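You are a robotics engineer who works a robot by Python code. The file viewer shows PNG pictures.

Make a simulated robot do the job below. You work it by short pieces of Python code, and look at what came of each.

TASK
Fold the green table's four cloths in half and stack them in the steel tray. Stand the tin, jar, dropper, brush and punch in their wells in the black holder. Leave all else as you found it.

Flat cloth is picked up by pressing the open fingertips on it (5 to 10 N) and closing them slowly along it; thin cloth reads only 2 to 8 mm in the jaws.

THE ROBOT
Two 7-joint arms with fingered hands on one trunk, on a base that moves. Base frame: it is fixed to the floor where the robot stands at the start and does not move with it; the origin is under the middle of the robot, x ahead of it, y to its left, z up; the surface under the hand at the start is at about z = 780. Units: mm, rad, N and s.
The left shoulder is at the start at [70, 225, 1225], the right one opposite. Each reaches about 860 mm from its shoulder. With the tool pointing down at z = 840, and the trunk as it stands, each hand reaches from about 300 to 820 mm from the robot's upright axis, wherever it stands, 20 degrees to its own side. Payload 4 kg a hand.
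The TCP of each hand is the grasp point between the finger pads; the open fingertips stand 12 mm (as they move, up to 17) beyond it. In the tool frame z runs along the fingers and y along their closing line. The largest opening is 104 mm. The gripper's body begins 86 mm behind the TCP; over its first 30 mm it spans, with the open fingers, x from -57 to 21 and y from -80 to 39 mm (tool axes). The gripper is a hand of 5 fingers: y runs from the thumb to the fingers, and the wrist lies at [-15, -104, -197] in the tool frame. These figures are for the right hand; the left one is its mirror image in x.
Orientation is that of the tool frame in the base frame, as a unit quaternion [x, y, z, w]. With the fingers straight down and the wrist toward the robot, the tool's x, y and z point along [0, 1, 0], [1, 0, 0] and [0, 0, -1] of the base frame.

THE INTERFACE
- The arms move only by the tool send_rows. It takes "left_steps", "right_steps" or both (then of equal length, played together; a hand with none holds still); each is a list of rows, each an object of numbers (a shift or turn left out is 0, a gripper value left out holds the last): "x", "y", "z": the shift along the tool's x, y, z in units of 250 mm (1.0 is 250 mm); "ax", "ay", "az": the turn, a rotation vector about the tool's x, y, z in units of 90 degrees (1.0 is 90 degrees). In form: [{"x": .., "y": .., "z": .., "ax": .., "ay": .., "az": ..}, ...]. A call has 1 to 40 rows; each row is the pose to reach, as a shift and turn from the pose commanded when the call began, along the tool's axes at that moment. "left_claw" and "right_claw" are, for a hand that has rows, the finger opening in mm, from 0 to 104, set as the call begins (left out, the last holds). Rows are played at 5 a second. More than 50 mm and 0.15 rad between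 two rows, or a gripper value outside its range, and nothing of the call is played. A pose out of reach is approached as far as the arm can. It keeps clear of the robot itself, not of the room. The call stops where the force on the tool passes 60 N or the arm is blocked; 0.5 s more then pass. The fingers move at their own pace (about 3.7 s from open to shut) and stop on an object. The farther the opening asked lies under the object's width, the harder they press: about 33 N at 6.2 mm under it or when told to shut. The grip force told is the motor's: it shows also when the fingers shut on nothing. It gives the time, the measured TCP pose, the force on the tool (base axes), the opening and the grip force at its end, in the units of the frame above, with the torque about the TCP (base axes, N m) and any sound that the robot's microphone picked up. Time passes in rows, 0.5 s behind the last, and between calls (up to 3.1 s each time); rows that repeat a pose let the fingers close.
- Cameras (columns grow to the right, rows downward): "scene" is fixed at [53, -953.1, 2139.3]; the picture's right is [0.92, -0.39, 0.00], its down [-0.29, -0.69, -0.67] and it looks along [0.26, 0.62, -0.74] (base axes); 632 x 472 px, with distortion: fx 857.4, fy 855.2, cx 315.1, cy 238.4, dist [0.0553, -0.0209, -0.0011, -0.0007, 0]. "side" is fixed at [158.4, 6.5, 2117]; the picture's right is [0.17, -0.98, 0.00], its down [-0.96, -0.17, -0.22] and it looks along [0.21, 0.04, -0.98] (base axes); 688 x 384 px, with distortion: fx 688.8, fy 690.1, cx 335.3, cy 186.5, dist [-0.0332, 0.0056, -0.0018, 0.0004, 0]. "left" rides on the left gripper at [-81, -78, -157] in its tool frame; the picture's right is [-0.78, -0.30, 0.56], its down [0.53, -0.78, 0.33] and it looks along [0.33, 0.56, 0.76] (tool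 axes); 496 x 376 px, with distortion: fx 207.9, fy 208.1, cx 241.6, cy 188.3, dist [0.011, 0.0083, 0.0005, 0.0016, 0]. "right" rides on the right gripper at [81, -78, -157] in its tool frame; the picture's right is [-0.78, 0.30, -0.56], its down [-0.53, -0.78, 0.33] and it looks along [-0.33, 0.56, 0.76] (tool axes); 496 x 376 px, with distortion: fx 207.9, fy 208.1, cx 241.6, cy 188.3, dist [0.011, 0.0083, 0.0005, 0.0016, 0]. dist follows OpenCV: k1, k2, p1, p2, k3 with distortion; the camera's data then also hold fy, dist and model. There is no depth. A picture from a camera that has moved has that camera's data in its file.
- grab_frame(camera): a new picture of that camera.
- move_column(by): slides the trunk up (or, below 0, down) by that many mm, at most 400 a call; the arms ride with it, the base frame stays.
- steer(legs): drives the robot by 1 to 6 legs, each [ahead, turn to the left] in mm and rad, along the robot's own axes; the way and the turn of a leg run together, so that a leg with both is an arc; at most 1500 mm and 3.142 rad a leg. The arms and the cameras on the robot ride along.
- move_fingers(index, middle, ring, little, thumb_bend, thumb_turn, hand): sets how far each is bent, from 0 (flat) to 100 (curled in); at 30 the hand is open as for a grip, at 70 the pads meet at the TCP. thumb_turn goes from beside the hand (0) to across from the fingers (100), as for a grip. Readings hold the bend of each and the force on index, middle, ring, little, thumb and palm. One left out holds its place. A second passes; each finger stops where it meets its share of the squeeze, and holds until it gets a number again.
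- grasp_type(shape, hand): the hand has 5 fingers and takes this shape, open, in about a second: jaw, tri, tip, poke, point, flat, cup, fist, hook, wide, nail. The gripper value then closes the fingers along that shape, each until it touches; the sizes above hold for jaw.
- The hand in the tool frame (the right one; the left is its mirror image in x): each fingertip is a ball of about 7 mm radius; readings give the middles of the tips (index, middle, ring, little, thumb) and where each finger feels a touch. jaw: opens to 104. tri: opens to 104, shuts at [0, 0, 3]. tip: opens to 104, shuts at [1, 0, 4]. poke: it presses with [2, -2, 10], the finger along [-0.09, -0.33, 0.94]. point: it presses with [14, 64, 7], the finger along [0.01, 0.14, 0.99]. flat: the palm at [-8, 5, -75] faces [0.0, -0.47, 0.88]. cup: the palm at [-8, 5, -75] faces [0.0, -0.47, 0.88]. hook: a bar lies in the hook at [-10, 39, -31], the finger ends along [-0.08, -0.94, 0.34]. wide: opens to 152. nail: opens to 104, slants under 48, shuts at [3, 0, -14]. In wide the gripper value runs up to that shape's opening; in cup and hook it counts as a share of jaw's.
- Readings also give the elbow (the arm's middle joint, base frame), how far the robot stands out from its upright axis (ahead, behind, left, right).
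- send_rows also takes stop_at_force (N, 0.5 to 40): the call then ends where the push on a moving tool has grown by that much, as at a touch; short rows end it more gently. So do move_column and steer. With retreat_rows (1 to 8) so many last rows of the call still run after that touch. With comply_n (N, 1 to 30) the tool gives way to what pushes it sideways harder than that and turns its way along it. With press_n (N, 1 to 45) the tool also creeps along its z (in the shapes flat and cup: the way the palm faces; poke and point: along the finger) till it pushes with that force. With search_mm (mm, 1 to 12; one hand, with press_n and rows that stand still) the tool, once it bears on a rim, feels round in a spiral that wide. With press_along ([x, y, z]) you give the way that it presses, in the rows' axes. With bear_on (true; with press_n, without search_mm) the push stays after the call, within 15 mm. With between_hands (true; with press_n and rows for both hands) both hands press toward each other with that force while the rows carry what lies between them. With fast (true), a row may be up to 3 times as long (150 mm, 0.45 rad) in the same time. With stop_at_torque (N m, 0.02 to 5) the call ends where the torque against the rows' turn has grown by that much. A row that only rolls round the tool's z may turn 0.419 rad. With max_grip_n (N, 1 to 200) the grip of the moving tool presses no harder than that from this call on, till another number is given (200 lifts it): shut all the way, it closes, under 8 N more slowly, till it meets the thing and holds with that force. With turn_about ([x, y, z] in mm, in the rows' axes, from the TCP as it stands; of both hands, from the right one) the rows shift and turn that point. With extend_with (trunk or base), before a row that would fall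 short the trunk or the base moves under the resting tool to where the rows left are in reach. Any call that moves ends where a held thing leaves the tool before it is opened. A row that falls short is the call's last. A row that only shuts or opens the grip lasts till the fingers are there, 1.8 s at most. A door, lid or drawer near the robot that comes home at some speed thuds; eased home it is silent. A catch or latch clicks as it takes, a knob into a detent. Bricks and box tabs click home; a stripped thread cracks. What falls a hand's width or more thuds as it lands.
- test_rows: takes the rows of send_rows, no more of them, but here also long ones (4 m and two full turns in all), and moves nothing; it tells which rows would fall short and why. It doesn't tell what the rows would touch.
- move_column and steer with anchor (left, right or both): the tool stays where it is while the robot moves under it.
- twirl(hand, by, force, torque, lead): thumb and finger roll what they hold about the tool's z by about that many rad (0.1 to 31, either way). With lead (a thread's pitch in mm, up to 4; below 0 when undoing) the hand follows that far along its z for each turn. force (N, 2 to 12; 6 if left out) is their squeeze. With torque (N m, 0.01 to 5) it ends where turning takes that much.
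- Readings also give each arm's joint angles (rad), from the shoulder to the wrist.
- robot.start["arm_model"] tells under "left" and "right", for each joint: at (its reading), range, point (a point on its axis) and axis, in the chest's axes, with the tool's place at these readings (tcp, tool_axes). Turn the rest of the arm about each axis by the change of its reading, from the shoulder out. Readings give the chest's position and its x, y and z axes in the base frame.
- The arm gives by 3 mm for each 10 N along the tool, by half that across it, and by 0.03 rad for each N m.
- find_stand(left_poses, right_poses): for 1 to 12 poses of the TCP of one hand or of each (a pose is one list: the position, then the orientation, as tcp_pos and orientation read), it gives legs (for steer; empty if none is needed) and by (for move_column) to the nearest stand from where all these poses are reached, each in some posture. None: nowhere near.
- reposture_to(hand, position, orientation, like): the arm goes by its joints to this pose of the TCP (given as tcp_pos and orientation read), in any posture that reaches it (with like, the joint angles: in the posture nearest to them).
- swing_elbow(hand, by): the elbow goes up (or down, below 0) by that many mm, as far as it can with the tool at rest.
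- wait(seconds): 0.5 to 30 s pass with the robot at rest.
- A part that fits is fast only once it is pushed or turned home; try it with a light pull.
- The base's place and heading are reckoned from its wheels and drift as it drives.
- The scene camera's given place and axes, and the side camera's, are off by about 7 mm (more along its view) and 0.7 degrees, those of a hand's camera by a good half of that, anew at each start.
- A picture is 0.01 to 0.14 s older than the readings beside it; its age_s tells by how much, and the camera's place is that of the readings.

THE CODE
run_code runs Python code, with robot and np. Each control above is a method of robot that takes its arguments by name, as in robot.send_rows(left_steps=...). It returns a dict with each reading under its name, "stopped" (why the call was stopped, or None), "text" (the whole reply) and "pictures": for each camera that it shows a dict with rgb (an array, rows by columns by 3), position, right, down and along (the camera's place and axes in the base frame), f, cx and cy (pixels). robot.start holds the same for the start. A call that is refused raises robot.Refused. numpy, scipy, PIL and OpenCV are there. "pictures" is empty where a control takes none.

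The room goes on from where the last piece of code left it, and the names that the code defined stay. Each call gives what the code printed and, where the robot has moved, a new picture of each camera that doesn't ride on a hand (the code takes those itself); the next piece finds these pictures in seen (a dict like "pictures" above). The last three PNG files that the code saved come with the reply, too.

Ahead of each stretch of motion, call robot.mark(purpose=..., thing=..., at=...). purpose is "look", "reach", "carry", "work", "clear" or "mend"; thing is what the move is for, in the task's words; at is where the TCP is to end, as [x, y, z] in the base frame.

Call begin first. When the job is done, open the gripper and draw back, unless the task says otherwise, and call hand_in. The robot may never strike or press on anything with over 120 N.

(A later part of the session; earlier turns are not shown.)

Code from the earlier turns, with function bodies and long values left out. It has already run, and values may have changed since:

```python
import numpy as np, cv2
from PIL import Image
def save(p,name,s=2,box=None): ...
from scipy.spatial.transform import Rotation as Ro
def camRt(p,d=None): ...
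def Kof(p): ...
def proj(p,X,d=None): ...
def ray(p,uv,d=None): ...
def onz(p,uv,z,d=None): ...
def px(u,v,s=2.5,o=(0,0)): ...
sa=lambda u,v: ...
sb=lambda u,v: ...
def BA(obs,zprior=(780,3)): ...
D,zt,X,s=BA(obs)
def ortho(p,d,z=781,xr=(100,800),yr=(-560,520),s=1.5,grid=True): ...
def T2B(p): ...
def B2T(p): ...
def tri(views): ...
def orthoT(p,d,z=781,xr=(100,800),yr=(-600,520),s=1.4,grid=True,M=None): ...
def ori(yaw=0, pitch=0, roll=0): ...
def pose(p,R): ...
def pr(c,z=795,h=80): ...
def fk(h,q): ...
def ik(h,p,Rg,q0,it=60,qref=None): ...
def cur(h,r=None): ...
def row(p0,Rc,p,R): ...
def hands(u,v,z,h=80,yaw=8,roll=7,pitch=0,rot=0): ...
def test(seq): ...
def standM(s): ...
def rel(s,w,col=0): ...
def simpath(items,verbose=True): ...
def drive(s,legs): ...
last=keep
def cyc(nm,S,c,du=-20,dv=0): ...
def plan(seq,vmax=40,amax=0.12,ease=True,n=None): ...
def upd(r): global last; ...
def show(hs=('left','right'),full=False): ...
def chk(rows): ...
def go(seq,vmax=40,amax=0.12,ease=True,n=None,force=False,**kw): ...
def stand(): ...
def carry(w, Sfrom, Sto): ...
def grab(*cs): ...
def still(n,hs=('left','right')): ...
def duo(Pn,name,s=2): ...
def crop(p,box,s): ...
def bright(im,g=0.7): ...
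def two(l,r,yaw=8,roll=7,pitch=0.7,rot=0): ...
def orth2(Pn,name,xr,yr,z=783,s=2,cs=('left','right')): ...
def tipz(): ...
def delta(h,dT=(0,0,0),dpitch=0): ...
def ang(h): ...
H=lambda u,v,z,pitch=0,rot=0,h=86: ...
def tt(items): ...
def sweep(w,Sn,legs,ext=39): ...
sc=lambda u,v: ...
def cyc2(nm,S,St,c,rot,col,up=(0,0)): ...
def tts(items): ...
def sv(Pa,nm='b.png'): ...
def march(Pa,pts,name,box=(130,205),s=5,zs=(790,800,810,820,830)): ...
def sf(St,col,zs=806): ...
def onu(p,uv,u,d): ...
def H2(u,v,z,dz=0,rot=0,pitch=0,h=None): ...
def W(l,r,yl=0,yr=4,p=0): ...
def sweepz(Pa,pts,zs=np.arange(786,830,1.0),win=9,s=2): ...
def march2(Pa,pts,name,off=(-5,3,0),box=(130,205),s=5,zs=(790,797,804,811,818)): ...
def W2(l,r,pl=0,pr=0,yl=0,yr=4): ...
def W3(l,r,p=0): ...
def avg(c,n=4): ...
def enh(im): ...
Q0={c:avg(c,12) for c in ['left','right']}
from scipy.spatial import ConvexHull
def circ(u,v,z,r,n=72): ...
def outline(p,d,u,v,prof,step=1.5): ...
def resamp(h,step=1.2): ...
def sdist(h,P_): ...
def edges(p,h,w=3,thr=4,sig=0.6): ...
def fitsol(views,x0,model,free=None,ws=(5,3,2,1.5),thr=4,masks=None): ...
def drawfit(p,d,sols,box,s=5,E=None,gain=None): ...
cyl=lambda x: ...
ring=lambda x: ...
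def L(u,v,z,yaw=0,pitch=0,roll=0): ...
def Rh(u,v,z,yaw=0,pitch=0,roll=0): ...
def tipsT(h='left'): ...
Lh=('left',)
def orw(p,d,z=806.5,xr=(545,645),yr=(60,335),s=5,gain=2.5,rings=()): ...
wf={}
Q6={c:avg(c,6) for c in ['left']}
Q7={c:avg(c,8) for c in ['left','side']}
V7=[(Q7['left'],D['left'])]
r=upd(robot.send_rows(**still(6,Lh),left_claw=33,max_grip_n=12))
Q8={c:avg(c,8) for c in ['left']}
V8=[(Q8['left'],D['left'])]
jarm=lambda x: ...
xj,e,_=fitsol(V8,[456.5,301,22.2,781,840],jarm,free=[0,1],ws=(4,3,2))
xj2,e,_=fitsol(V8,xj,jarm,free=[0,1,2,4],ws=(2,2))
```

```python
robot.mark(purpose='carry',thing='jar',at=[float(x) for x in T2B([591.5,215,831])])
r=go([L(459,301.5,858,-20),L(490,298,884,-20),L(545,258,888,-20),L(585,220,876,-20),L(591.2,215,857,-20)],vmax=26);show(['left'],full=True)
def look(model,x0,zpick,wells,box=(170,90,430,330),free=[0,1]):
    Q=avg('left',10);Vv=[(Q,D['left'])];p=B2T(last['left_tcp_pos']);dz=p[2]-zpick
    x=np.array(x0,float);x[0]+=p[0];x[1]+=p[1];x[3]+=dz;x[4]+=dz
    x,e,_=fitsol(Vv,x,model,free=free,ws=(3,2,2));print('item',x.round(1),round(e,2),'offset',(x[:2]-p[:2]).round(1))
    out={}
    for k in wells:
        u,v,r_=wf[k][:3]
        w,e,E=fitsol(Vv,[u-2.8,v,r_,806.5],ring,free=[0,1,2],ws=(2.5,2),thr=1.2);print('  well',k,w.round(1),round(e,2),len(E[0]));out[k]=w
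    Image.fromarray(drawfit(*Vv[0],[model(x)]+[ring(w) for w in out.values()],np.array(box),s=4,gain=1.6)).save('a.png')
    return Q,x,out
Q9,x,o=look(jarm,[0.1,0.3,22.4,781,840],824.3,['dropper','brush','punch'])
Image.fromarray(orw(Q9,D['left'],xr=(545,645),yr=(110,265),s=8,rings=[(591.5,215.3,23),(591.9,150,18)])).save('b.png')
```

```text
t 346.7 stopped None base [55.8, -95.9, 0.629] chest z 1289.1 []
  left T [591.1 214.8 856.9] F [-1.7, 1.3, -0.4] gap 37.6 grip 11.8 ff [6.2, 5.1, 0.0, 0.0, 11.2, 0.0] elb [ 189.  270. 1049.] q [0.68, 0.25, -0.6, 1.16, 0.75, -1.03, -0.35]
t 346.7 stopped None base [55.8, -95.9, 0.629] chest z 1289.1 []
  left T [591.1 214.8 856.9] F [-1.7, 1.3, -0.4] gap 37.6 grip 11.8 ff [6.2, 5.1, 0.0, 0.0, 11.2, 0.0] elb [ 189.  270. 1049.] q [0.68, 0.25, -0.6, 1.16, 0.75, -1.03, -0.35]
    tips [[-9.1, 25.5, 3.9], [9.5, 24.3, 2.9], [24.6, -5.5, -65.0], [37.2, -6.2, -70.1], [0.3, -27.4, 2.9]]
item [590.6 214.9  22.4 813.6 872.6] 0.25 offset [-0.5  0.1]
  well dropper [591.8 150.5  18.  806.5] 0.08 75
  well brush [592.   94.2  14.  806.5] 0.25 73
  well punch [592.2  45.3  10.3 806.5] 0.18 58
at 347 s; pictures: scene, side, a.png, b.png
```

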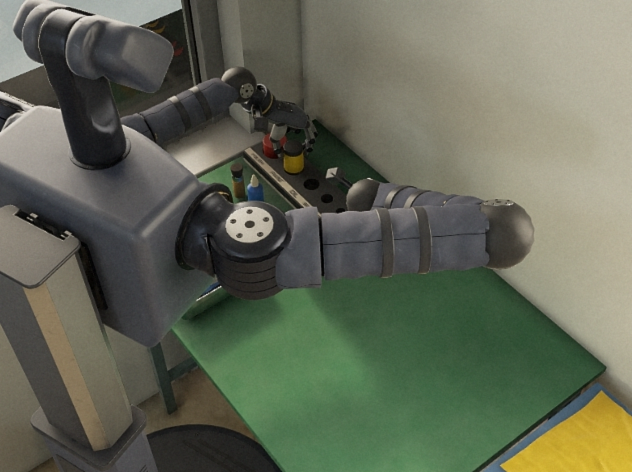

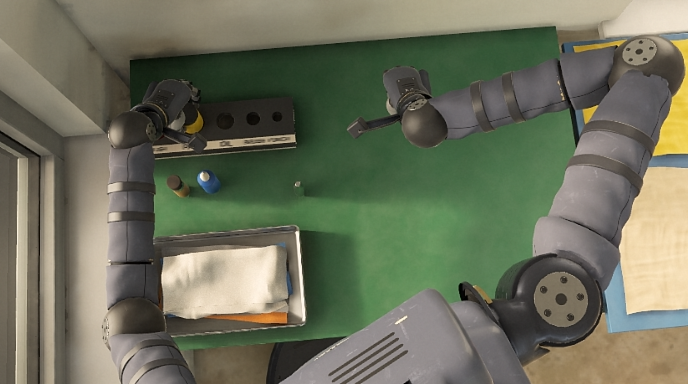

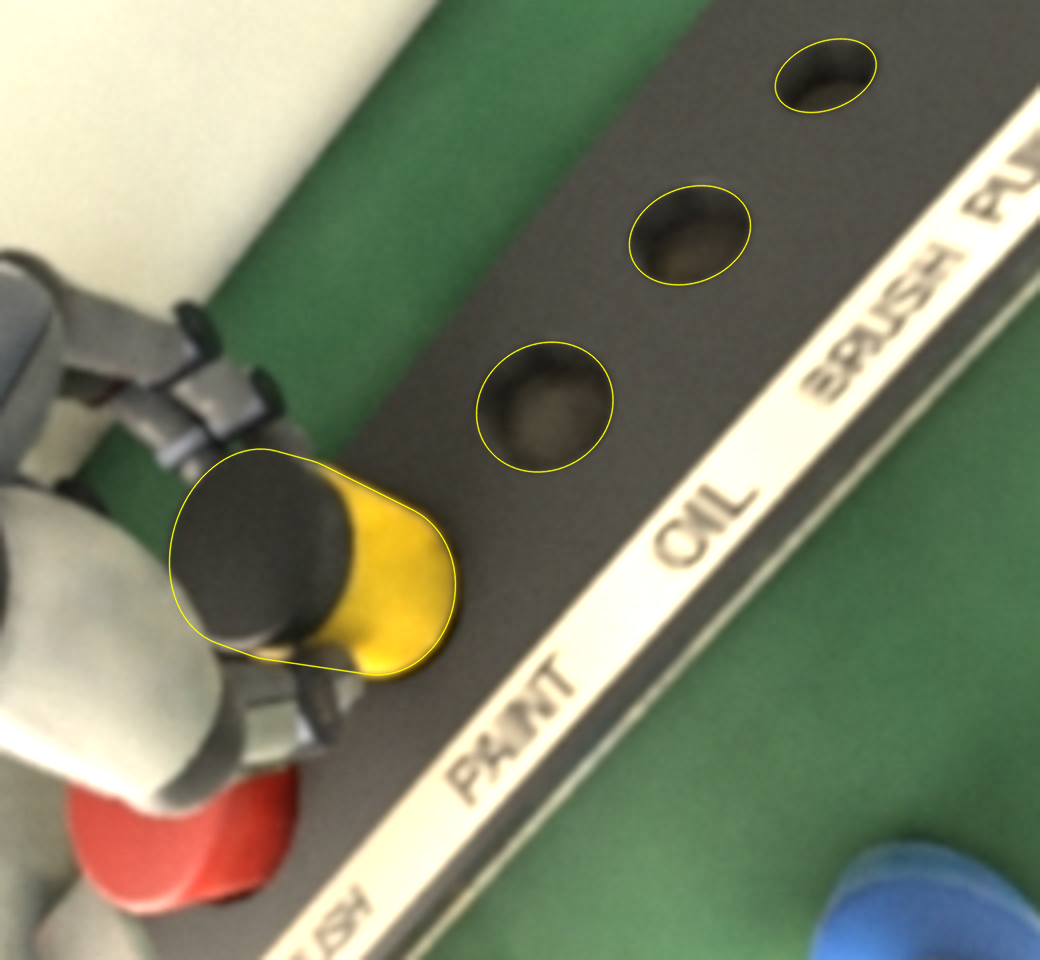

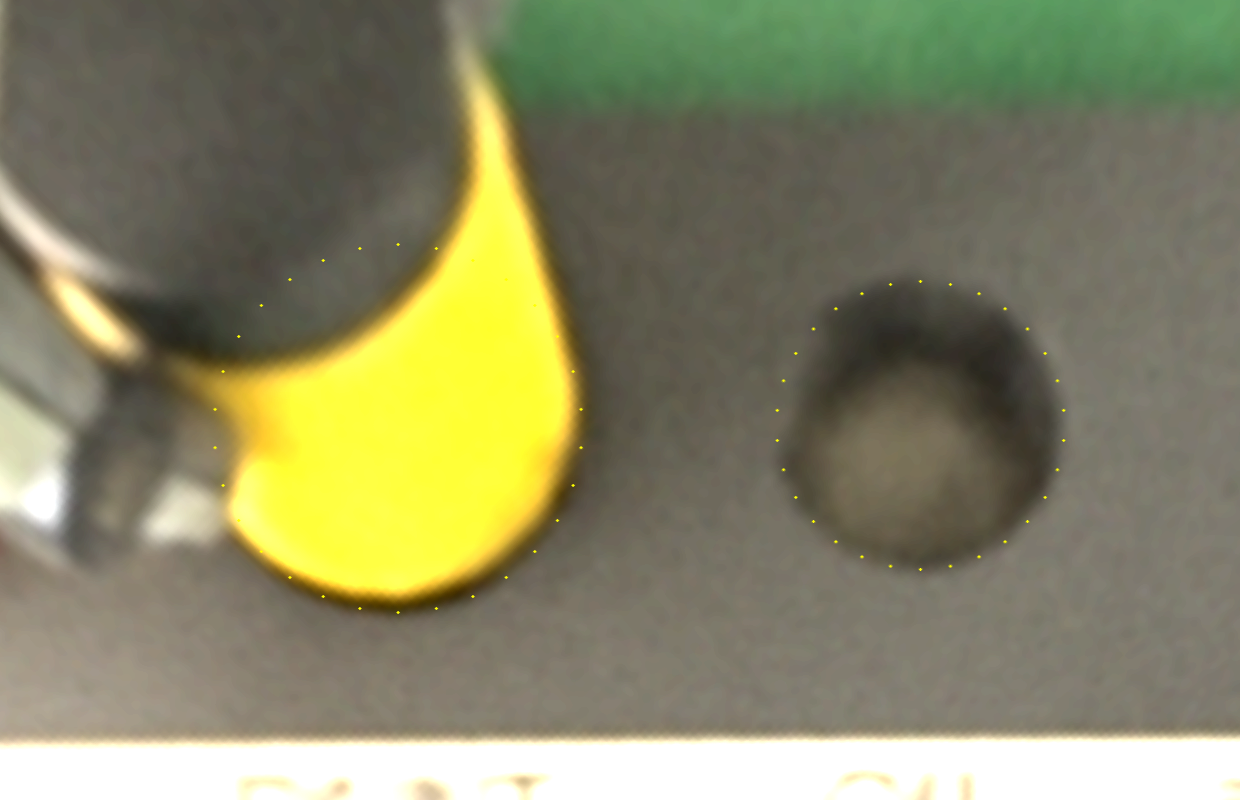

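```python
r=go([{'left':delta('left',(0.9,0.8,-4))},{'left':delta('left',(0.9,0.8,-28))}],n=7,ease=False,stop_at_force=6);show(['left'],full=True)
Q6={c:avg(c,6) for c in ['left']}
save(Q6['left'],'a.png',4,(170,130,400,330))
```

```text
t 348.6 stopped None base [55.8, -95.9, 0.629] chest z 1289.1 []
  left T [592.6 215.7 831.9] F [-0.9, 0.3, 3.2] gap 37.3 grip 12.4 ff [5.8, 4.9, 0.0, 0.0, 11.9, 0.0] elb [ 190.  263. 1047.] q [0.68, 0.23, -0.61, 1.07, 0.76, -0.96, -0.4]
t 348.6 stopped None base [55.8, -95.9, 0.629] chest z 1289.1 []
  left T [592.6 215.7 831.9] F [-0.9, 0.3, 3.2] gap 37.3 grip 12.4 ff [5.8, 4.9, 0.0, 0.0, 11.9, 0.0] elb [ 190.  263. 1047.] q [0.68, 0.23, -0.61, 1.07, 0.76, -0.96, -0.4]
    tips [[-9.1, 25.5, 3.9], [9.5, 24.3, 2.9], [24.6, -5.5, -65.0], [37.2, -6.2, -70.1], [0.7, -28.1, 3.7]]
at 349 s; pictures: scene, side, a.png
```

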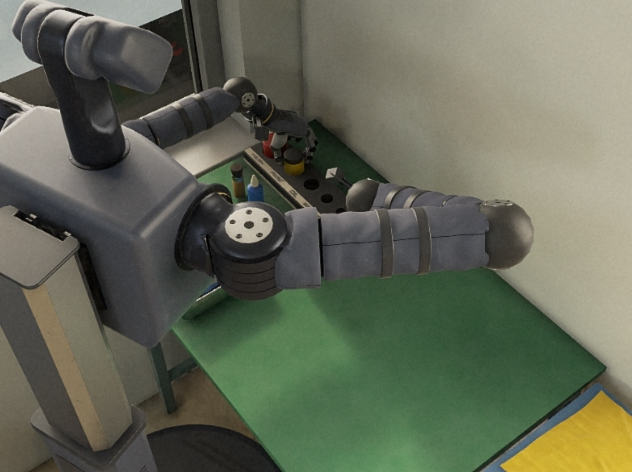

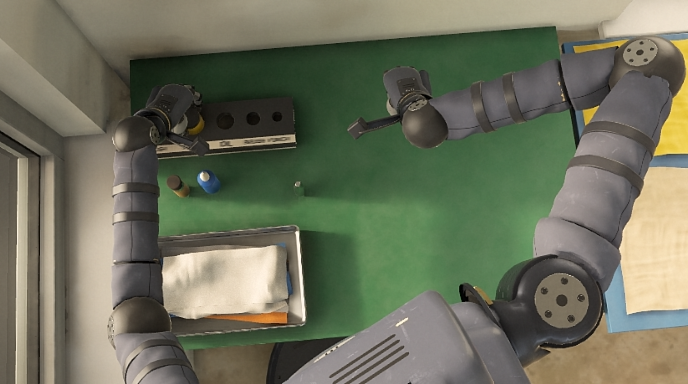

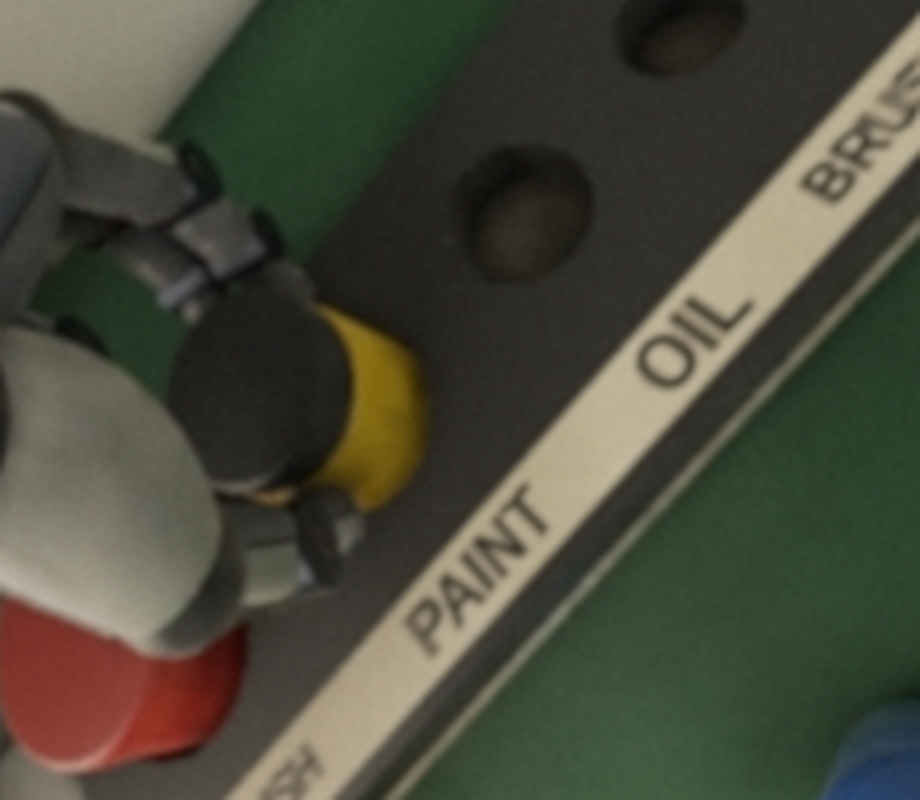

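```python
robot.mark(purpose='clear',thing='jar',at=[float(x) for x in T2B([592,216,875])])
r=upd(robot.send_rows(**still(3,Lh),left_claw=54));show(['left'])
robot.mark(purpose='reach',thing='dropper',at=[float(x) for x in T2B([469,187,836])])
r=go([L(592.6,215.7,866,-20),L(570,210,902,-24),L(510,195,914,-32),L(469,187,906,-36)],vmax=28);tipsT()
Q7={c:avg(c,8) for c in ['left','side']}
V7=[(Q7['left'],D['left'])]
xd,e,_=fitsol(V7,[469,187,17.2,781,841],cyl,free=[0,1],ws=(5,3,2));print(xd.round(1),e)
xd2,e,_=fitsol(V7,xd,cyl,free=[0,1,2,4],ws=(2,2));print(xd2.round(1),e)
Image.fromarray(drawfit(*V7[0],[cyl(xd2)],np.array((170,120,400,350)),s=4,gain=1.3)).save('a.png')
save(avg('scene',6),'b.png',8,(170,70,330,230))
```

```text
t 350.9 stopped None base [55.8, -95.9, 0.629] chest z 1289.1 []
  left T [593.1 215.9 831.4] F [0.8, -1.3, -0.7] gap 54.1 grip 0.1 ff [0.0, 0.1, 0.0, 0.0, 0.0, 0.0] elb [ 191.  262. 1047.] q [0.68, 0.23, -0.61, 1.07, 0.76, -0.96, -0.4]
t 353.3 stopped None base [55.8, -95.9, 0.629] chest z 1289.1 []
  left T [468.  186.7 902.9] F [2.2, -0.8, 1.2] gap 54.1 grip 0.0 ff [0.1, 0.0, 0.0, 0.0, 0.0, 0.0] elb [  93.  319. 1033.] q [0.46, 0.51, -0.57, 1.74, 0.92, -1.23, -0.39]
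   tips [[490.4, 160.2, 898.4], [500.4, 174.6, 899.5], [440.3, 207.0, 899.5]]
[468.7 186.3  17.2 781.  841. ] 0.26258928576090723
[469.  186.3  17.5 781.  841.7] 0.03545703183095417
at 353 s; pictures: scene, side, a.png, b.png
```

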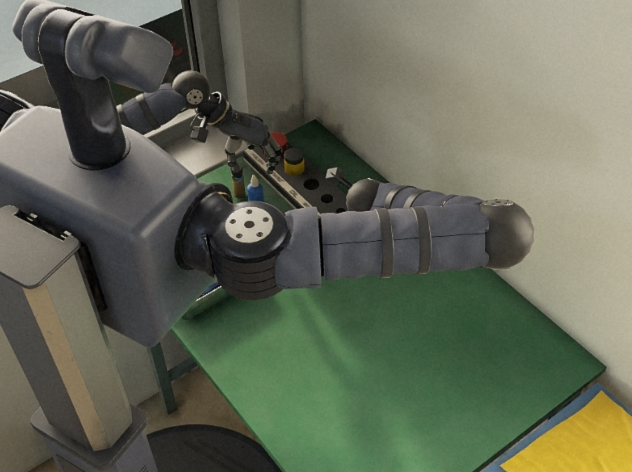

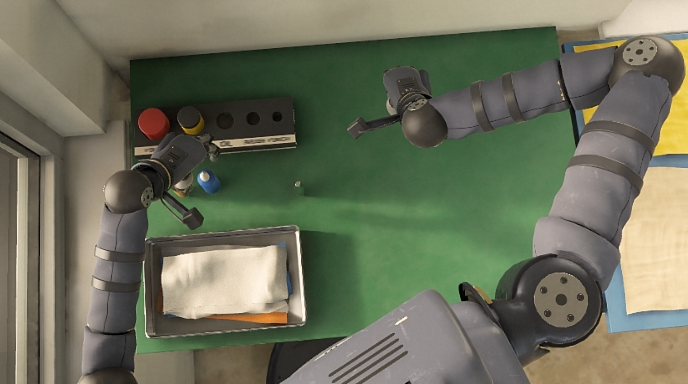

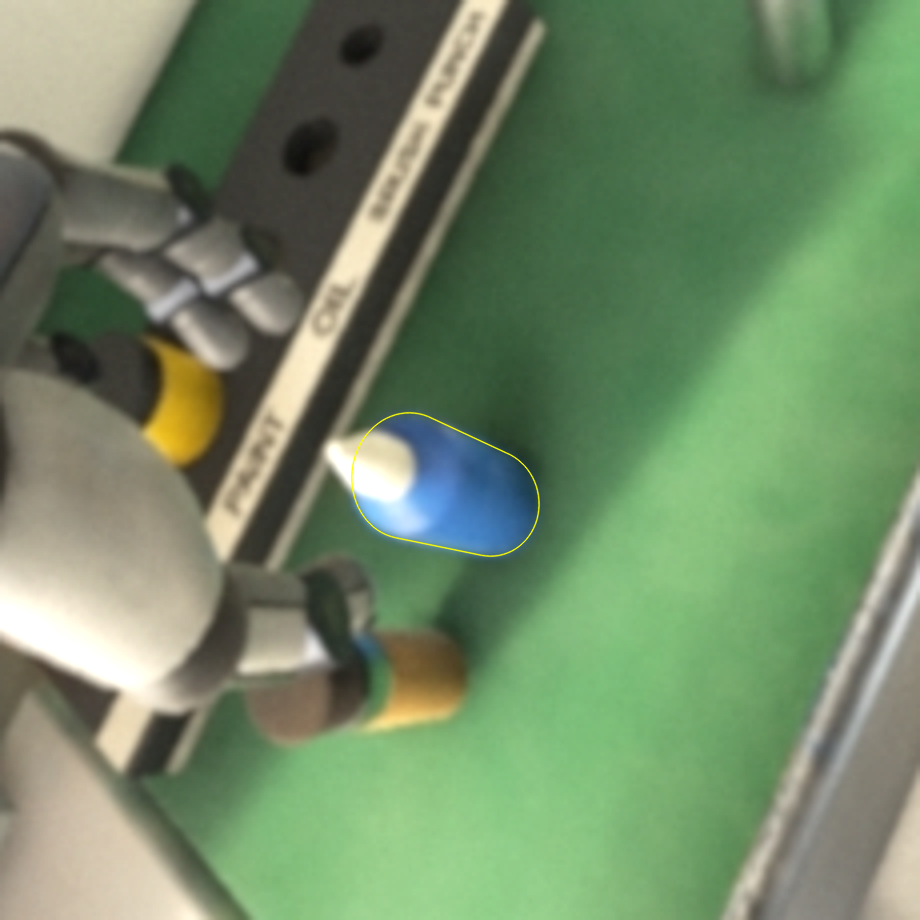

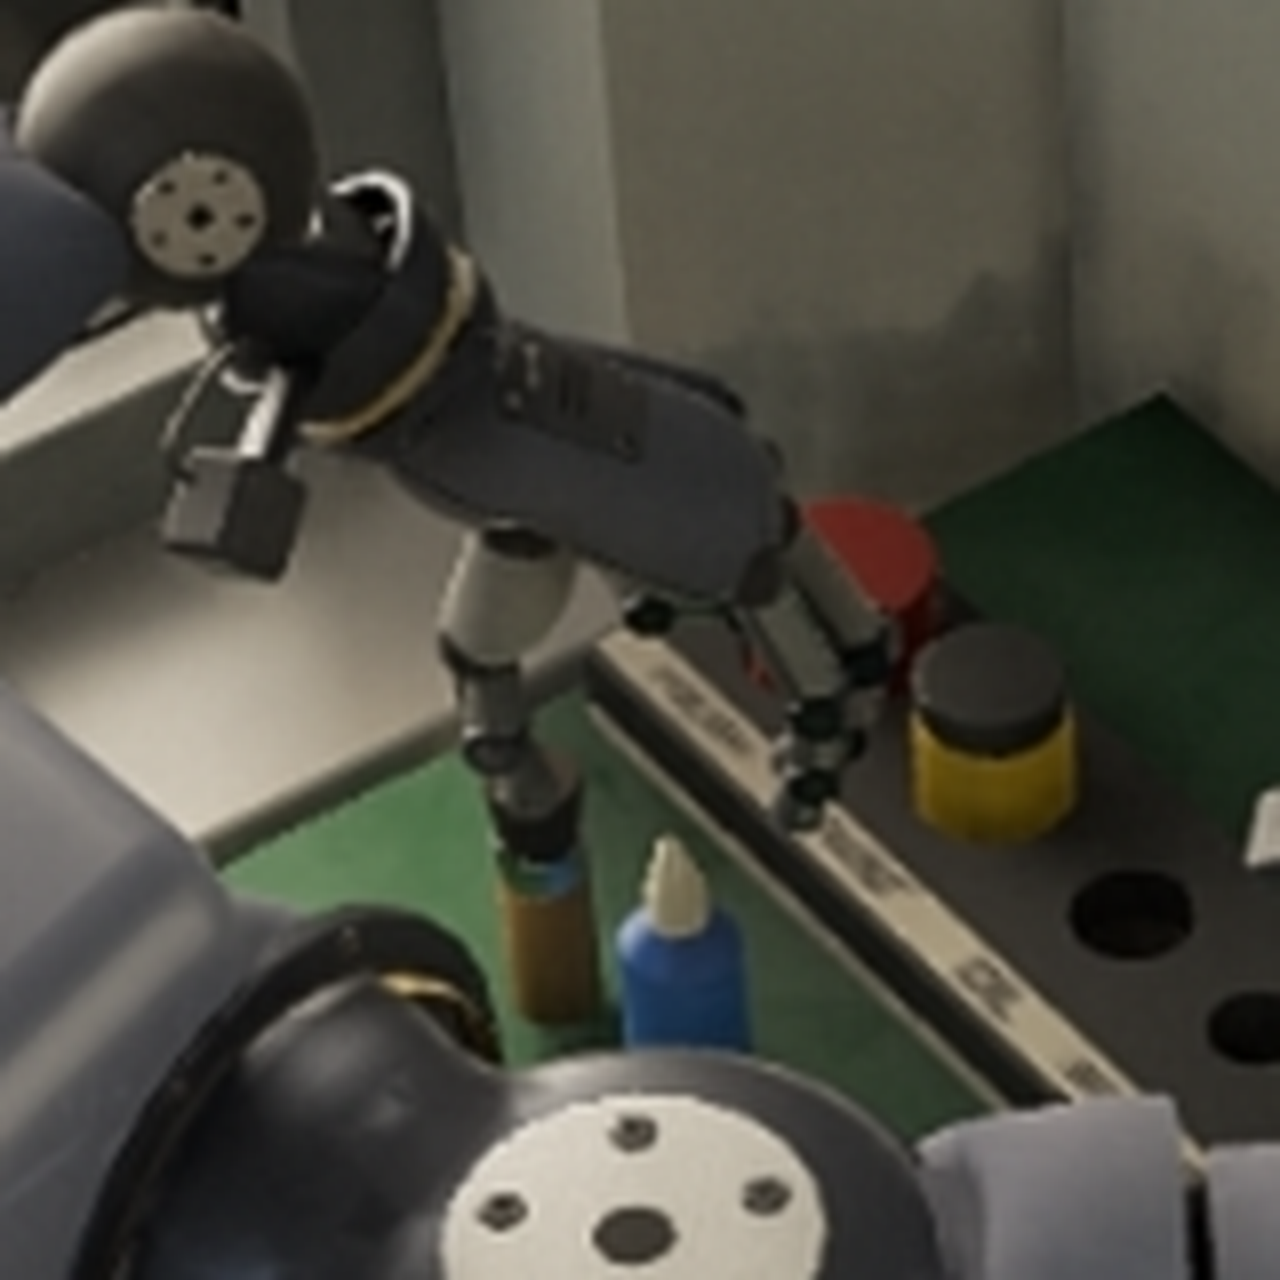

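```python
r=go([L(469,186.3,875,-36),L(469,186.3,835,-36)],vmax=20,left_claw=50);tipsT()
r=upd(robot.send_rows(**still(7,Lh),left_claw=24,max_grip_n=8));show(['left'],full=True);tipsT()
zp=B2T(last['left_tcp_pos'])[2]
Q8,x,o=look(cyl,[0,0,17.4,781,841.7],zp,[],box=(150,120,380,330))
```

```text
t 355.0 stopped None base [55.8, -95.9, 0.629] chest z 1289.1 []
  left T [468.3 186.3 835. ] F [0.7, -0.5, 1.4] gap 49.5 grip 0.0 ff [0.1, 0.1, 0.1, 0.1, 0.0, 0.0] elb [  87.  304. 1020.] q [0.41, 0.47, -0.61, 1.58, 0.91, -1.09, -0.51]
   tips [[489.2, 160.4, 831.5], [499.3, 175.2, 831.3], [441.7, 205.6, 832.5]]
t 357.1 stopped None base [55.8, -95.9, 0.629] chest z 1289.1 []
  left T [468.5 186.4 835.2] F [0.7, -0.5, 1.5] gap 29.7 grip 8.1 ff [3.9, 2.5, 0.1, 0.0, 6.1, 0.1] elb [  87.  304. 1020.] q [0.41, 0.47, -0.61, 1.58, 0.91, -1.09, -0.51]
    tips [[-7.8, 22.7, 3.7], [8.7, 21.3, 3.5], [24.9, -6.0, -65.3], [37.0, -6.8, -71.2], [0.5, -22.6, 3.5]]
   tips [[482.2, 166.8, 831.5], [490.8, 180.9, 831.6], [450.5, 200.2, 831.7]]
item [469.7 186.2  17.4 781.  841.7] 0.5 offset [ 1.2 -0.2]
at 357 s; pictures: scene, side, a.png
```

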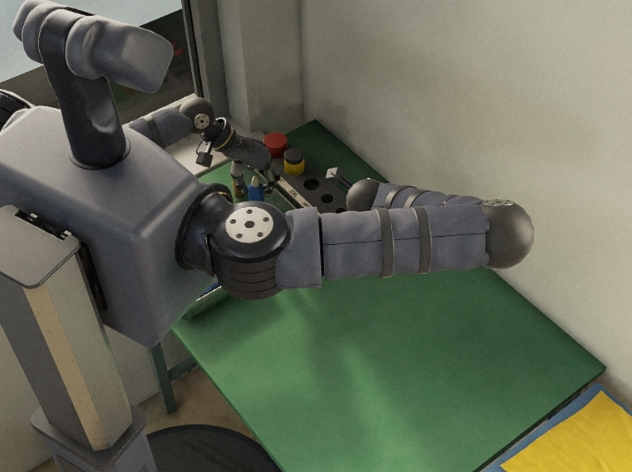

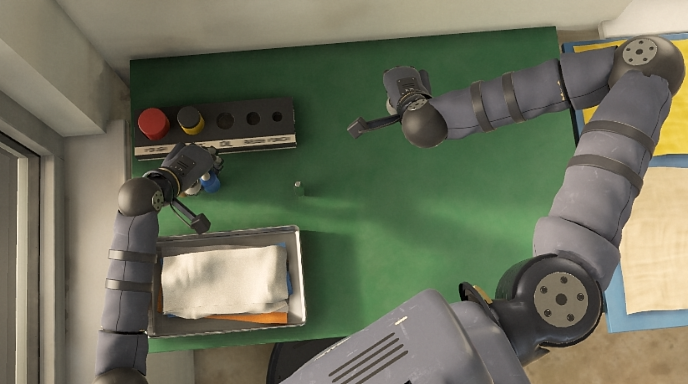

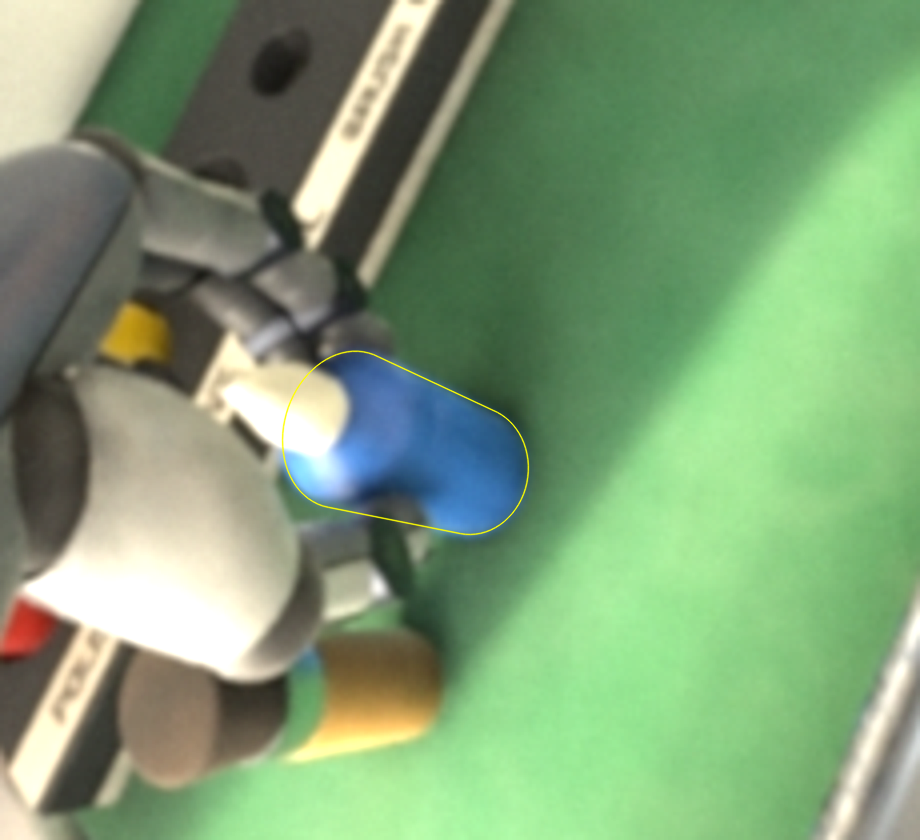

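```python
robot.mark(purpose='carry',thing='dropper',at=[float(x) for x in T2B([591,150.5,843])])
r=go([L(470,186,865,-36),L(495,178,884,-36),L(560,158,886,-36),L(590.8,150.5,868,-36)],vmax=26);show(['left'],full=True)
def outline(p,d,u,v,prof,tilt=(0,0)):
    z0=prof[0][1]
    uv=np.vstack([proj(p,T2B(circ(u+tilt[0]*(z-z0),v+tilt[1]*(z-z0),z,r)-np.outer(circ(0,0,0,r)[:,:2]@np.array(tilt),[0,0,1])),d) for r,z in prof]);h=uv[ConvexHull(uv).vertices];return np.r_[h,h[:1]]
cylt=lambda x:(x[0],x[1],[(x[2],x[3]),(x[2],x[4])],(x[5]/100,x[6]/100))
Q9,x,o=look(cylt,[0.5,0,17.4,781,841.7,0,0],zp,['brush','punch'],free=[0,1,5,6],box=(170,110,410,330))
Image.fromarray(orw(Q9,D['left'],xr=(545,645),yr=(30,185),s=8,rings=[(591.8,150.4,18),(592,94.2,14),(592.2,45.3,10.3)])).save('b.png')
```

```text
t 359.5 stopped None base [55.8, -95.9, 0.629] chest z 1289.1 []
  left T [591.4 150.1 867.3] F [2.1, 0.4, 0.5] gap 29.7 grip 8.0 ff [3.9, 2.4, 0.0, 0.1, 6.2, 0.0] elb [ 208.  255. 1056.] q [0.73, 0.19, -0.68, 1.13, 0.88, -1.1, -0.56]
t 359.5 stopped None base [55.8, -95.9, 0.629] chest z 1289.1 []
  left T [591.4 150.1 867.3] F [2.1, 0.4, 0.5] gap 29.7 grip 8.0 ff [3.9, 2.4, 0.0, 0.1, 6.2, 0.0] elb [ 208.  255. 1056.] q [0.73, 0.19, -0.68, 1.13, 0.88, -1.1, -0.56]
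    tips [[-7.8, 22.7, 3.7], [8.7, 21.3, 3.5], [25.3, -4.5, -64.9], [37.0, -6.8, -71.2], [0.5, -22.6, 3.5]]
item [592.2 150.4  17.4 813.1 873.8   3.5  -1.9] 0.2 offset [0.8 0.3]
  well brush [592.6  93.6  13.9 806.5] 0.03 61
  well punch [592.8  44.8  10.3 806.5] 0.05 45
at 360 s; pictures: scene, side, a.png, b.png
```

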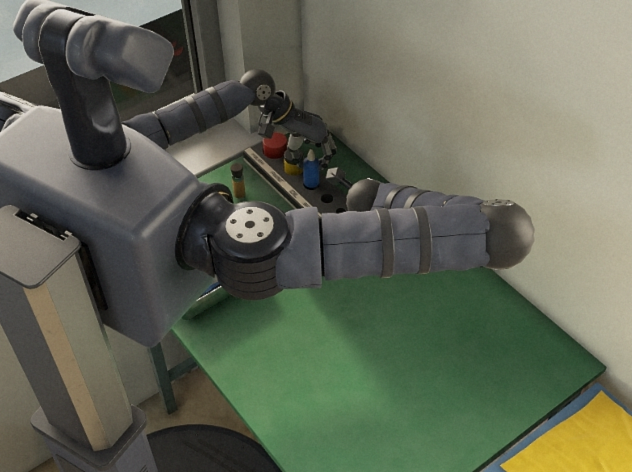

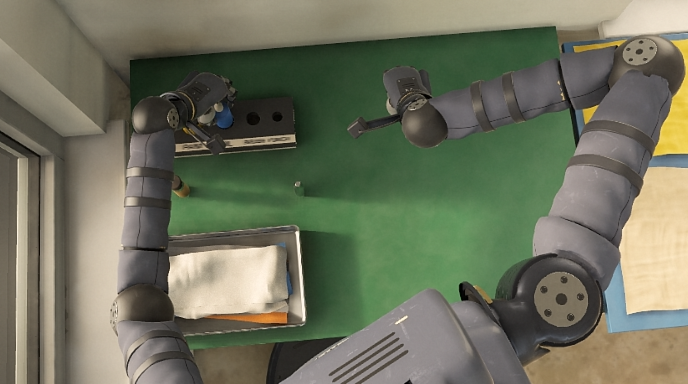

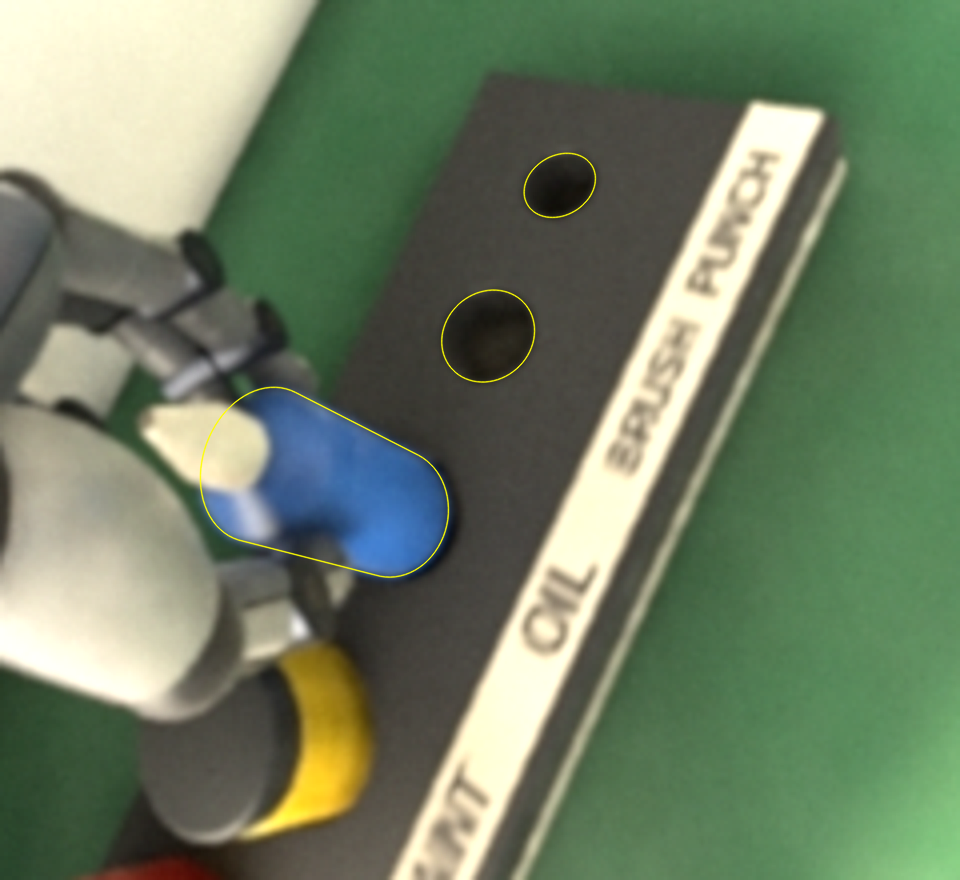

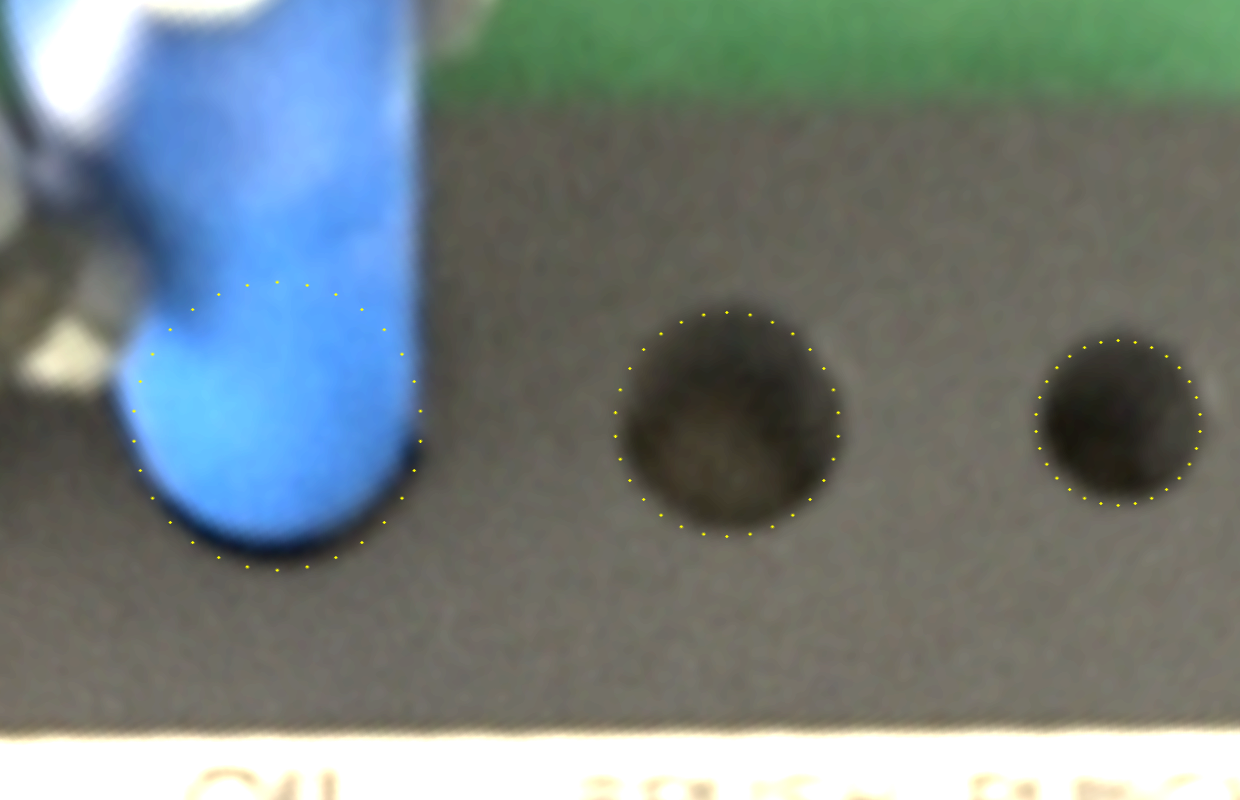

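```python
def put(x,target,dz,k=1.0):
    p,R=cur('left');b=T2B([x[0],x[1],x[3]]);a=T2B([k*x[5]/100,k*x[6]/100,1]);a/=np.linalg.norm(a)
    dR=Ro.from_rotvec(np.cross(a,[0,0,1])).as_matrix()
    return {'left':(T2B([target[0],target[1],x[3]+dz])+dR@(p-b),dR@R)}
tg=(592.2,149.9)
r=go([put(x,tg,-3.5,0.9),put(x,tg,786-x[3],0.9)],n=7,ease=False,stop_at_force=6);show(['left'],full=True)
Q6={c:avg(c,6) for c in ['left']}
save(Q6['left'],'a.png',4,(170,130,400,330))
```

```text
t 361.5 stopped None base [55.8, -95.9, 0.629] chest z 1289.2 []
  left T [590.1 150.4 843.1] F [2.2, 1.1, 4.3] gap 26.7 grip 8.2 ff [3.6, 3.0, 0.0, 0.1, 6.0, 0.1] elb [ 199.  251. 1047.] q [0.69, 0.18, -0.66, 1.1, 0.91, -1.01, -0.63]
t 361.5 stopped None base [55.8, -95.9, 0.629] chest z 1289.2 []
  left T [590.1 150.4 843.1] F [2.2, 1.1, 4.3] gap 26.7 grip 8.2 ff [3.6, 3.0, 0.0, 0.1, 6.0, 0.1] elb [ 199.  251. 1047.] q [0.69, 0.18, -0.66, 1.1, 0.91, -1.01, -0.63]
    tips [[-8.8, 21.6, 4.0], [8.7, 21.3, 3.5], [25.3, -4.5, -64.9], [37.0, -6.8, -71.2], [1.6, -21.3, 2.8]]
at 362 s; pictures: scene, side, a.png
```

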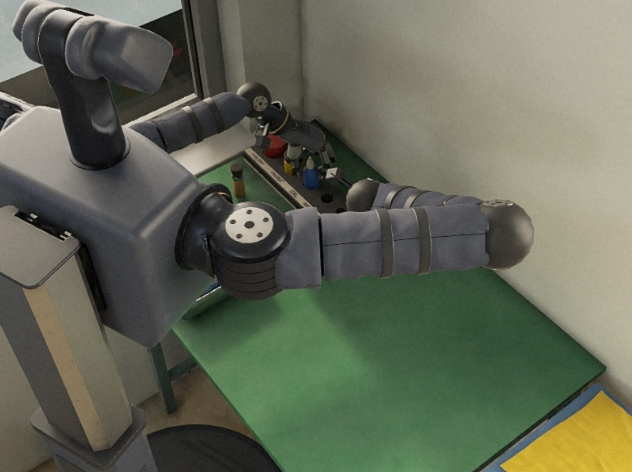

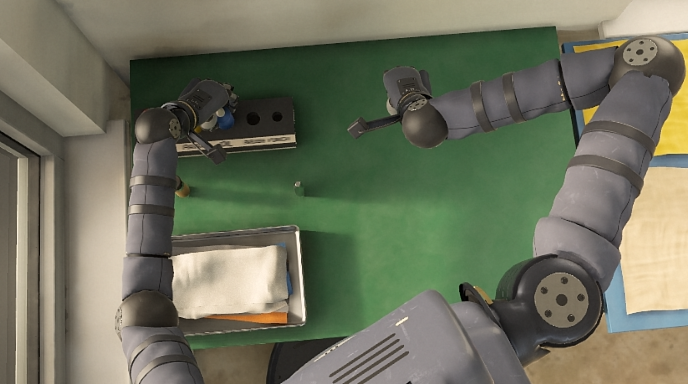

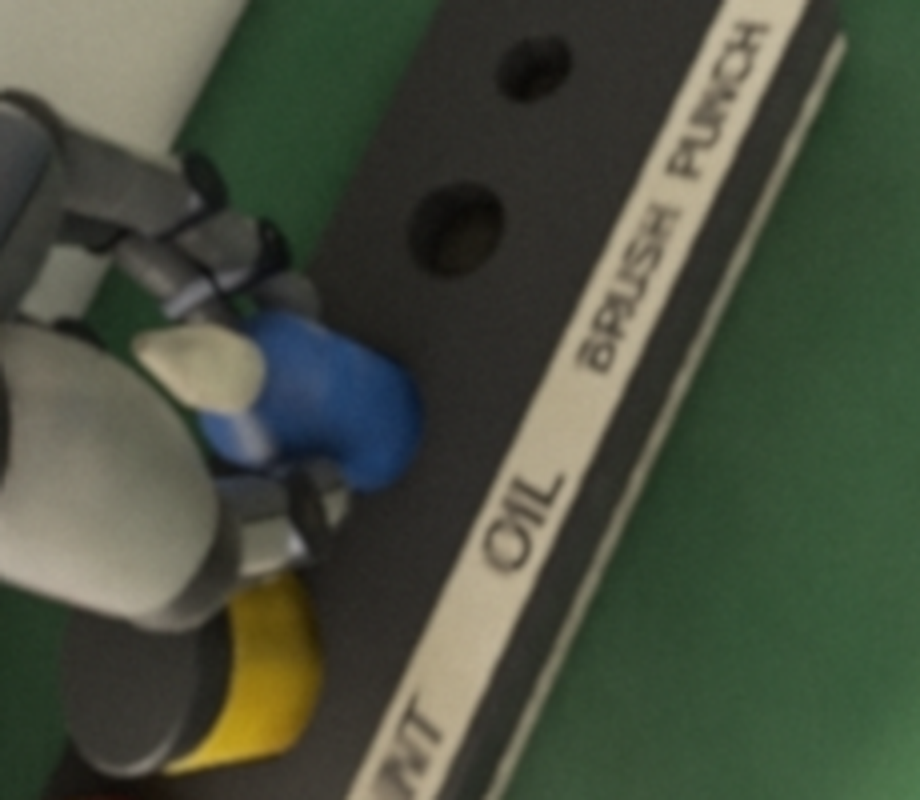

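```python
robot.mark(purpose='clear',thing='dropper',at=[float(x) for x in T2B([590,151,910])])
r=upd(robot.send_rows(**still(3,Lh),left_claw=46));show(['left'])
robot.mark(purpose='reach',thing='brush',at=[float(x) for x in T2B([461,245,826])])
r=go([L(591.5,150,880,-36),L(588,153,912,-36),L(545,187,922,-36),L(480,233,912,-36),L(461.5,245,892,-36)],vmax=28);tipsT()
Q7={c:avg(c,8) for c in ['left','side']}
V7=[(Q7['left'],D['left'])]
brm=lambda x:(x[0],x[1],[(x[2],x[3]),(x[2],x[4])],(x[5]/100,x[6]/100))
xb,e,_=fitsol(V7,[461,245,13,781,865,0,0],brm,free=[0,1],ws=(5,3,2));print(xb.round(1),e)
xb2,e,_=fitsol(V7,xb,brm,free=[0,1,2,4],ws=(2,2));print(xb2.round(1),e)
Image.fromarray(drawfit(*V7[0],[brm(xb2)],np.array((200,150,360,310)),s=6,gain=1.2)).save('a.png')
# profile of the brush from the earlier oblique picture
def rings(p,d,u,v,lst,box,s=8):
    return drawfit(p,d,[(u,v,[(r_,z)]) for r_,z in lst],np.array(box),s=s)
Image.fromarray(rings(Q0['right'],D['right'],460.4,247.6,[(13,781),(13,820),(13,830),(13,840)],(130,0,200,85),10)).save('b.png')
```

```text
t 364.2 stopped None base [55.8, -95.9, 0.629] chest z 1289.1 []
  left T [590.5 150.4 843.1] F [1.3, 1.2, 0.6] gap 45.2 grip 0.1 ff [0.1, 0.1, 0.0, 0.0, 0.0, 0.0] elb [ 200.  251. 1047.] q [0.69, 0.18, -0.66, 1.1, 0.9, -1.01, -0.63]
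t 367.0 stopped None base [55.8, -95.9, 0.629] chest z 1289.1 []
  left T [460.2 245.3 889.3] F [0.4, -0.1, 0.6] gap 45.2 grip 0.0 ff [0.0, 0.1, 0.0, 0.0, 0.0, 0.0] elb [  77.  338. 1043.] q [0.45, 0.58, -0.51, 1.64, 1.05, -1.2, -0.56]
   tips [[479.0, 220.4, 885.8], [488.7, 235.1, 885.1], [435.2, 263.5, 886.4]]
[461.3 244.8  13.  781.  865.    0.    0. ] 0.33550462436478845
[460.8 244.7  12.8 781.  866.1   0.    0. ] 0.2832966621766637
at 367 s; pictures: scene, side, a.png, b.png
```

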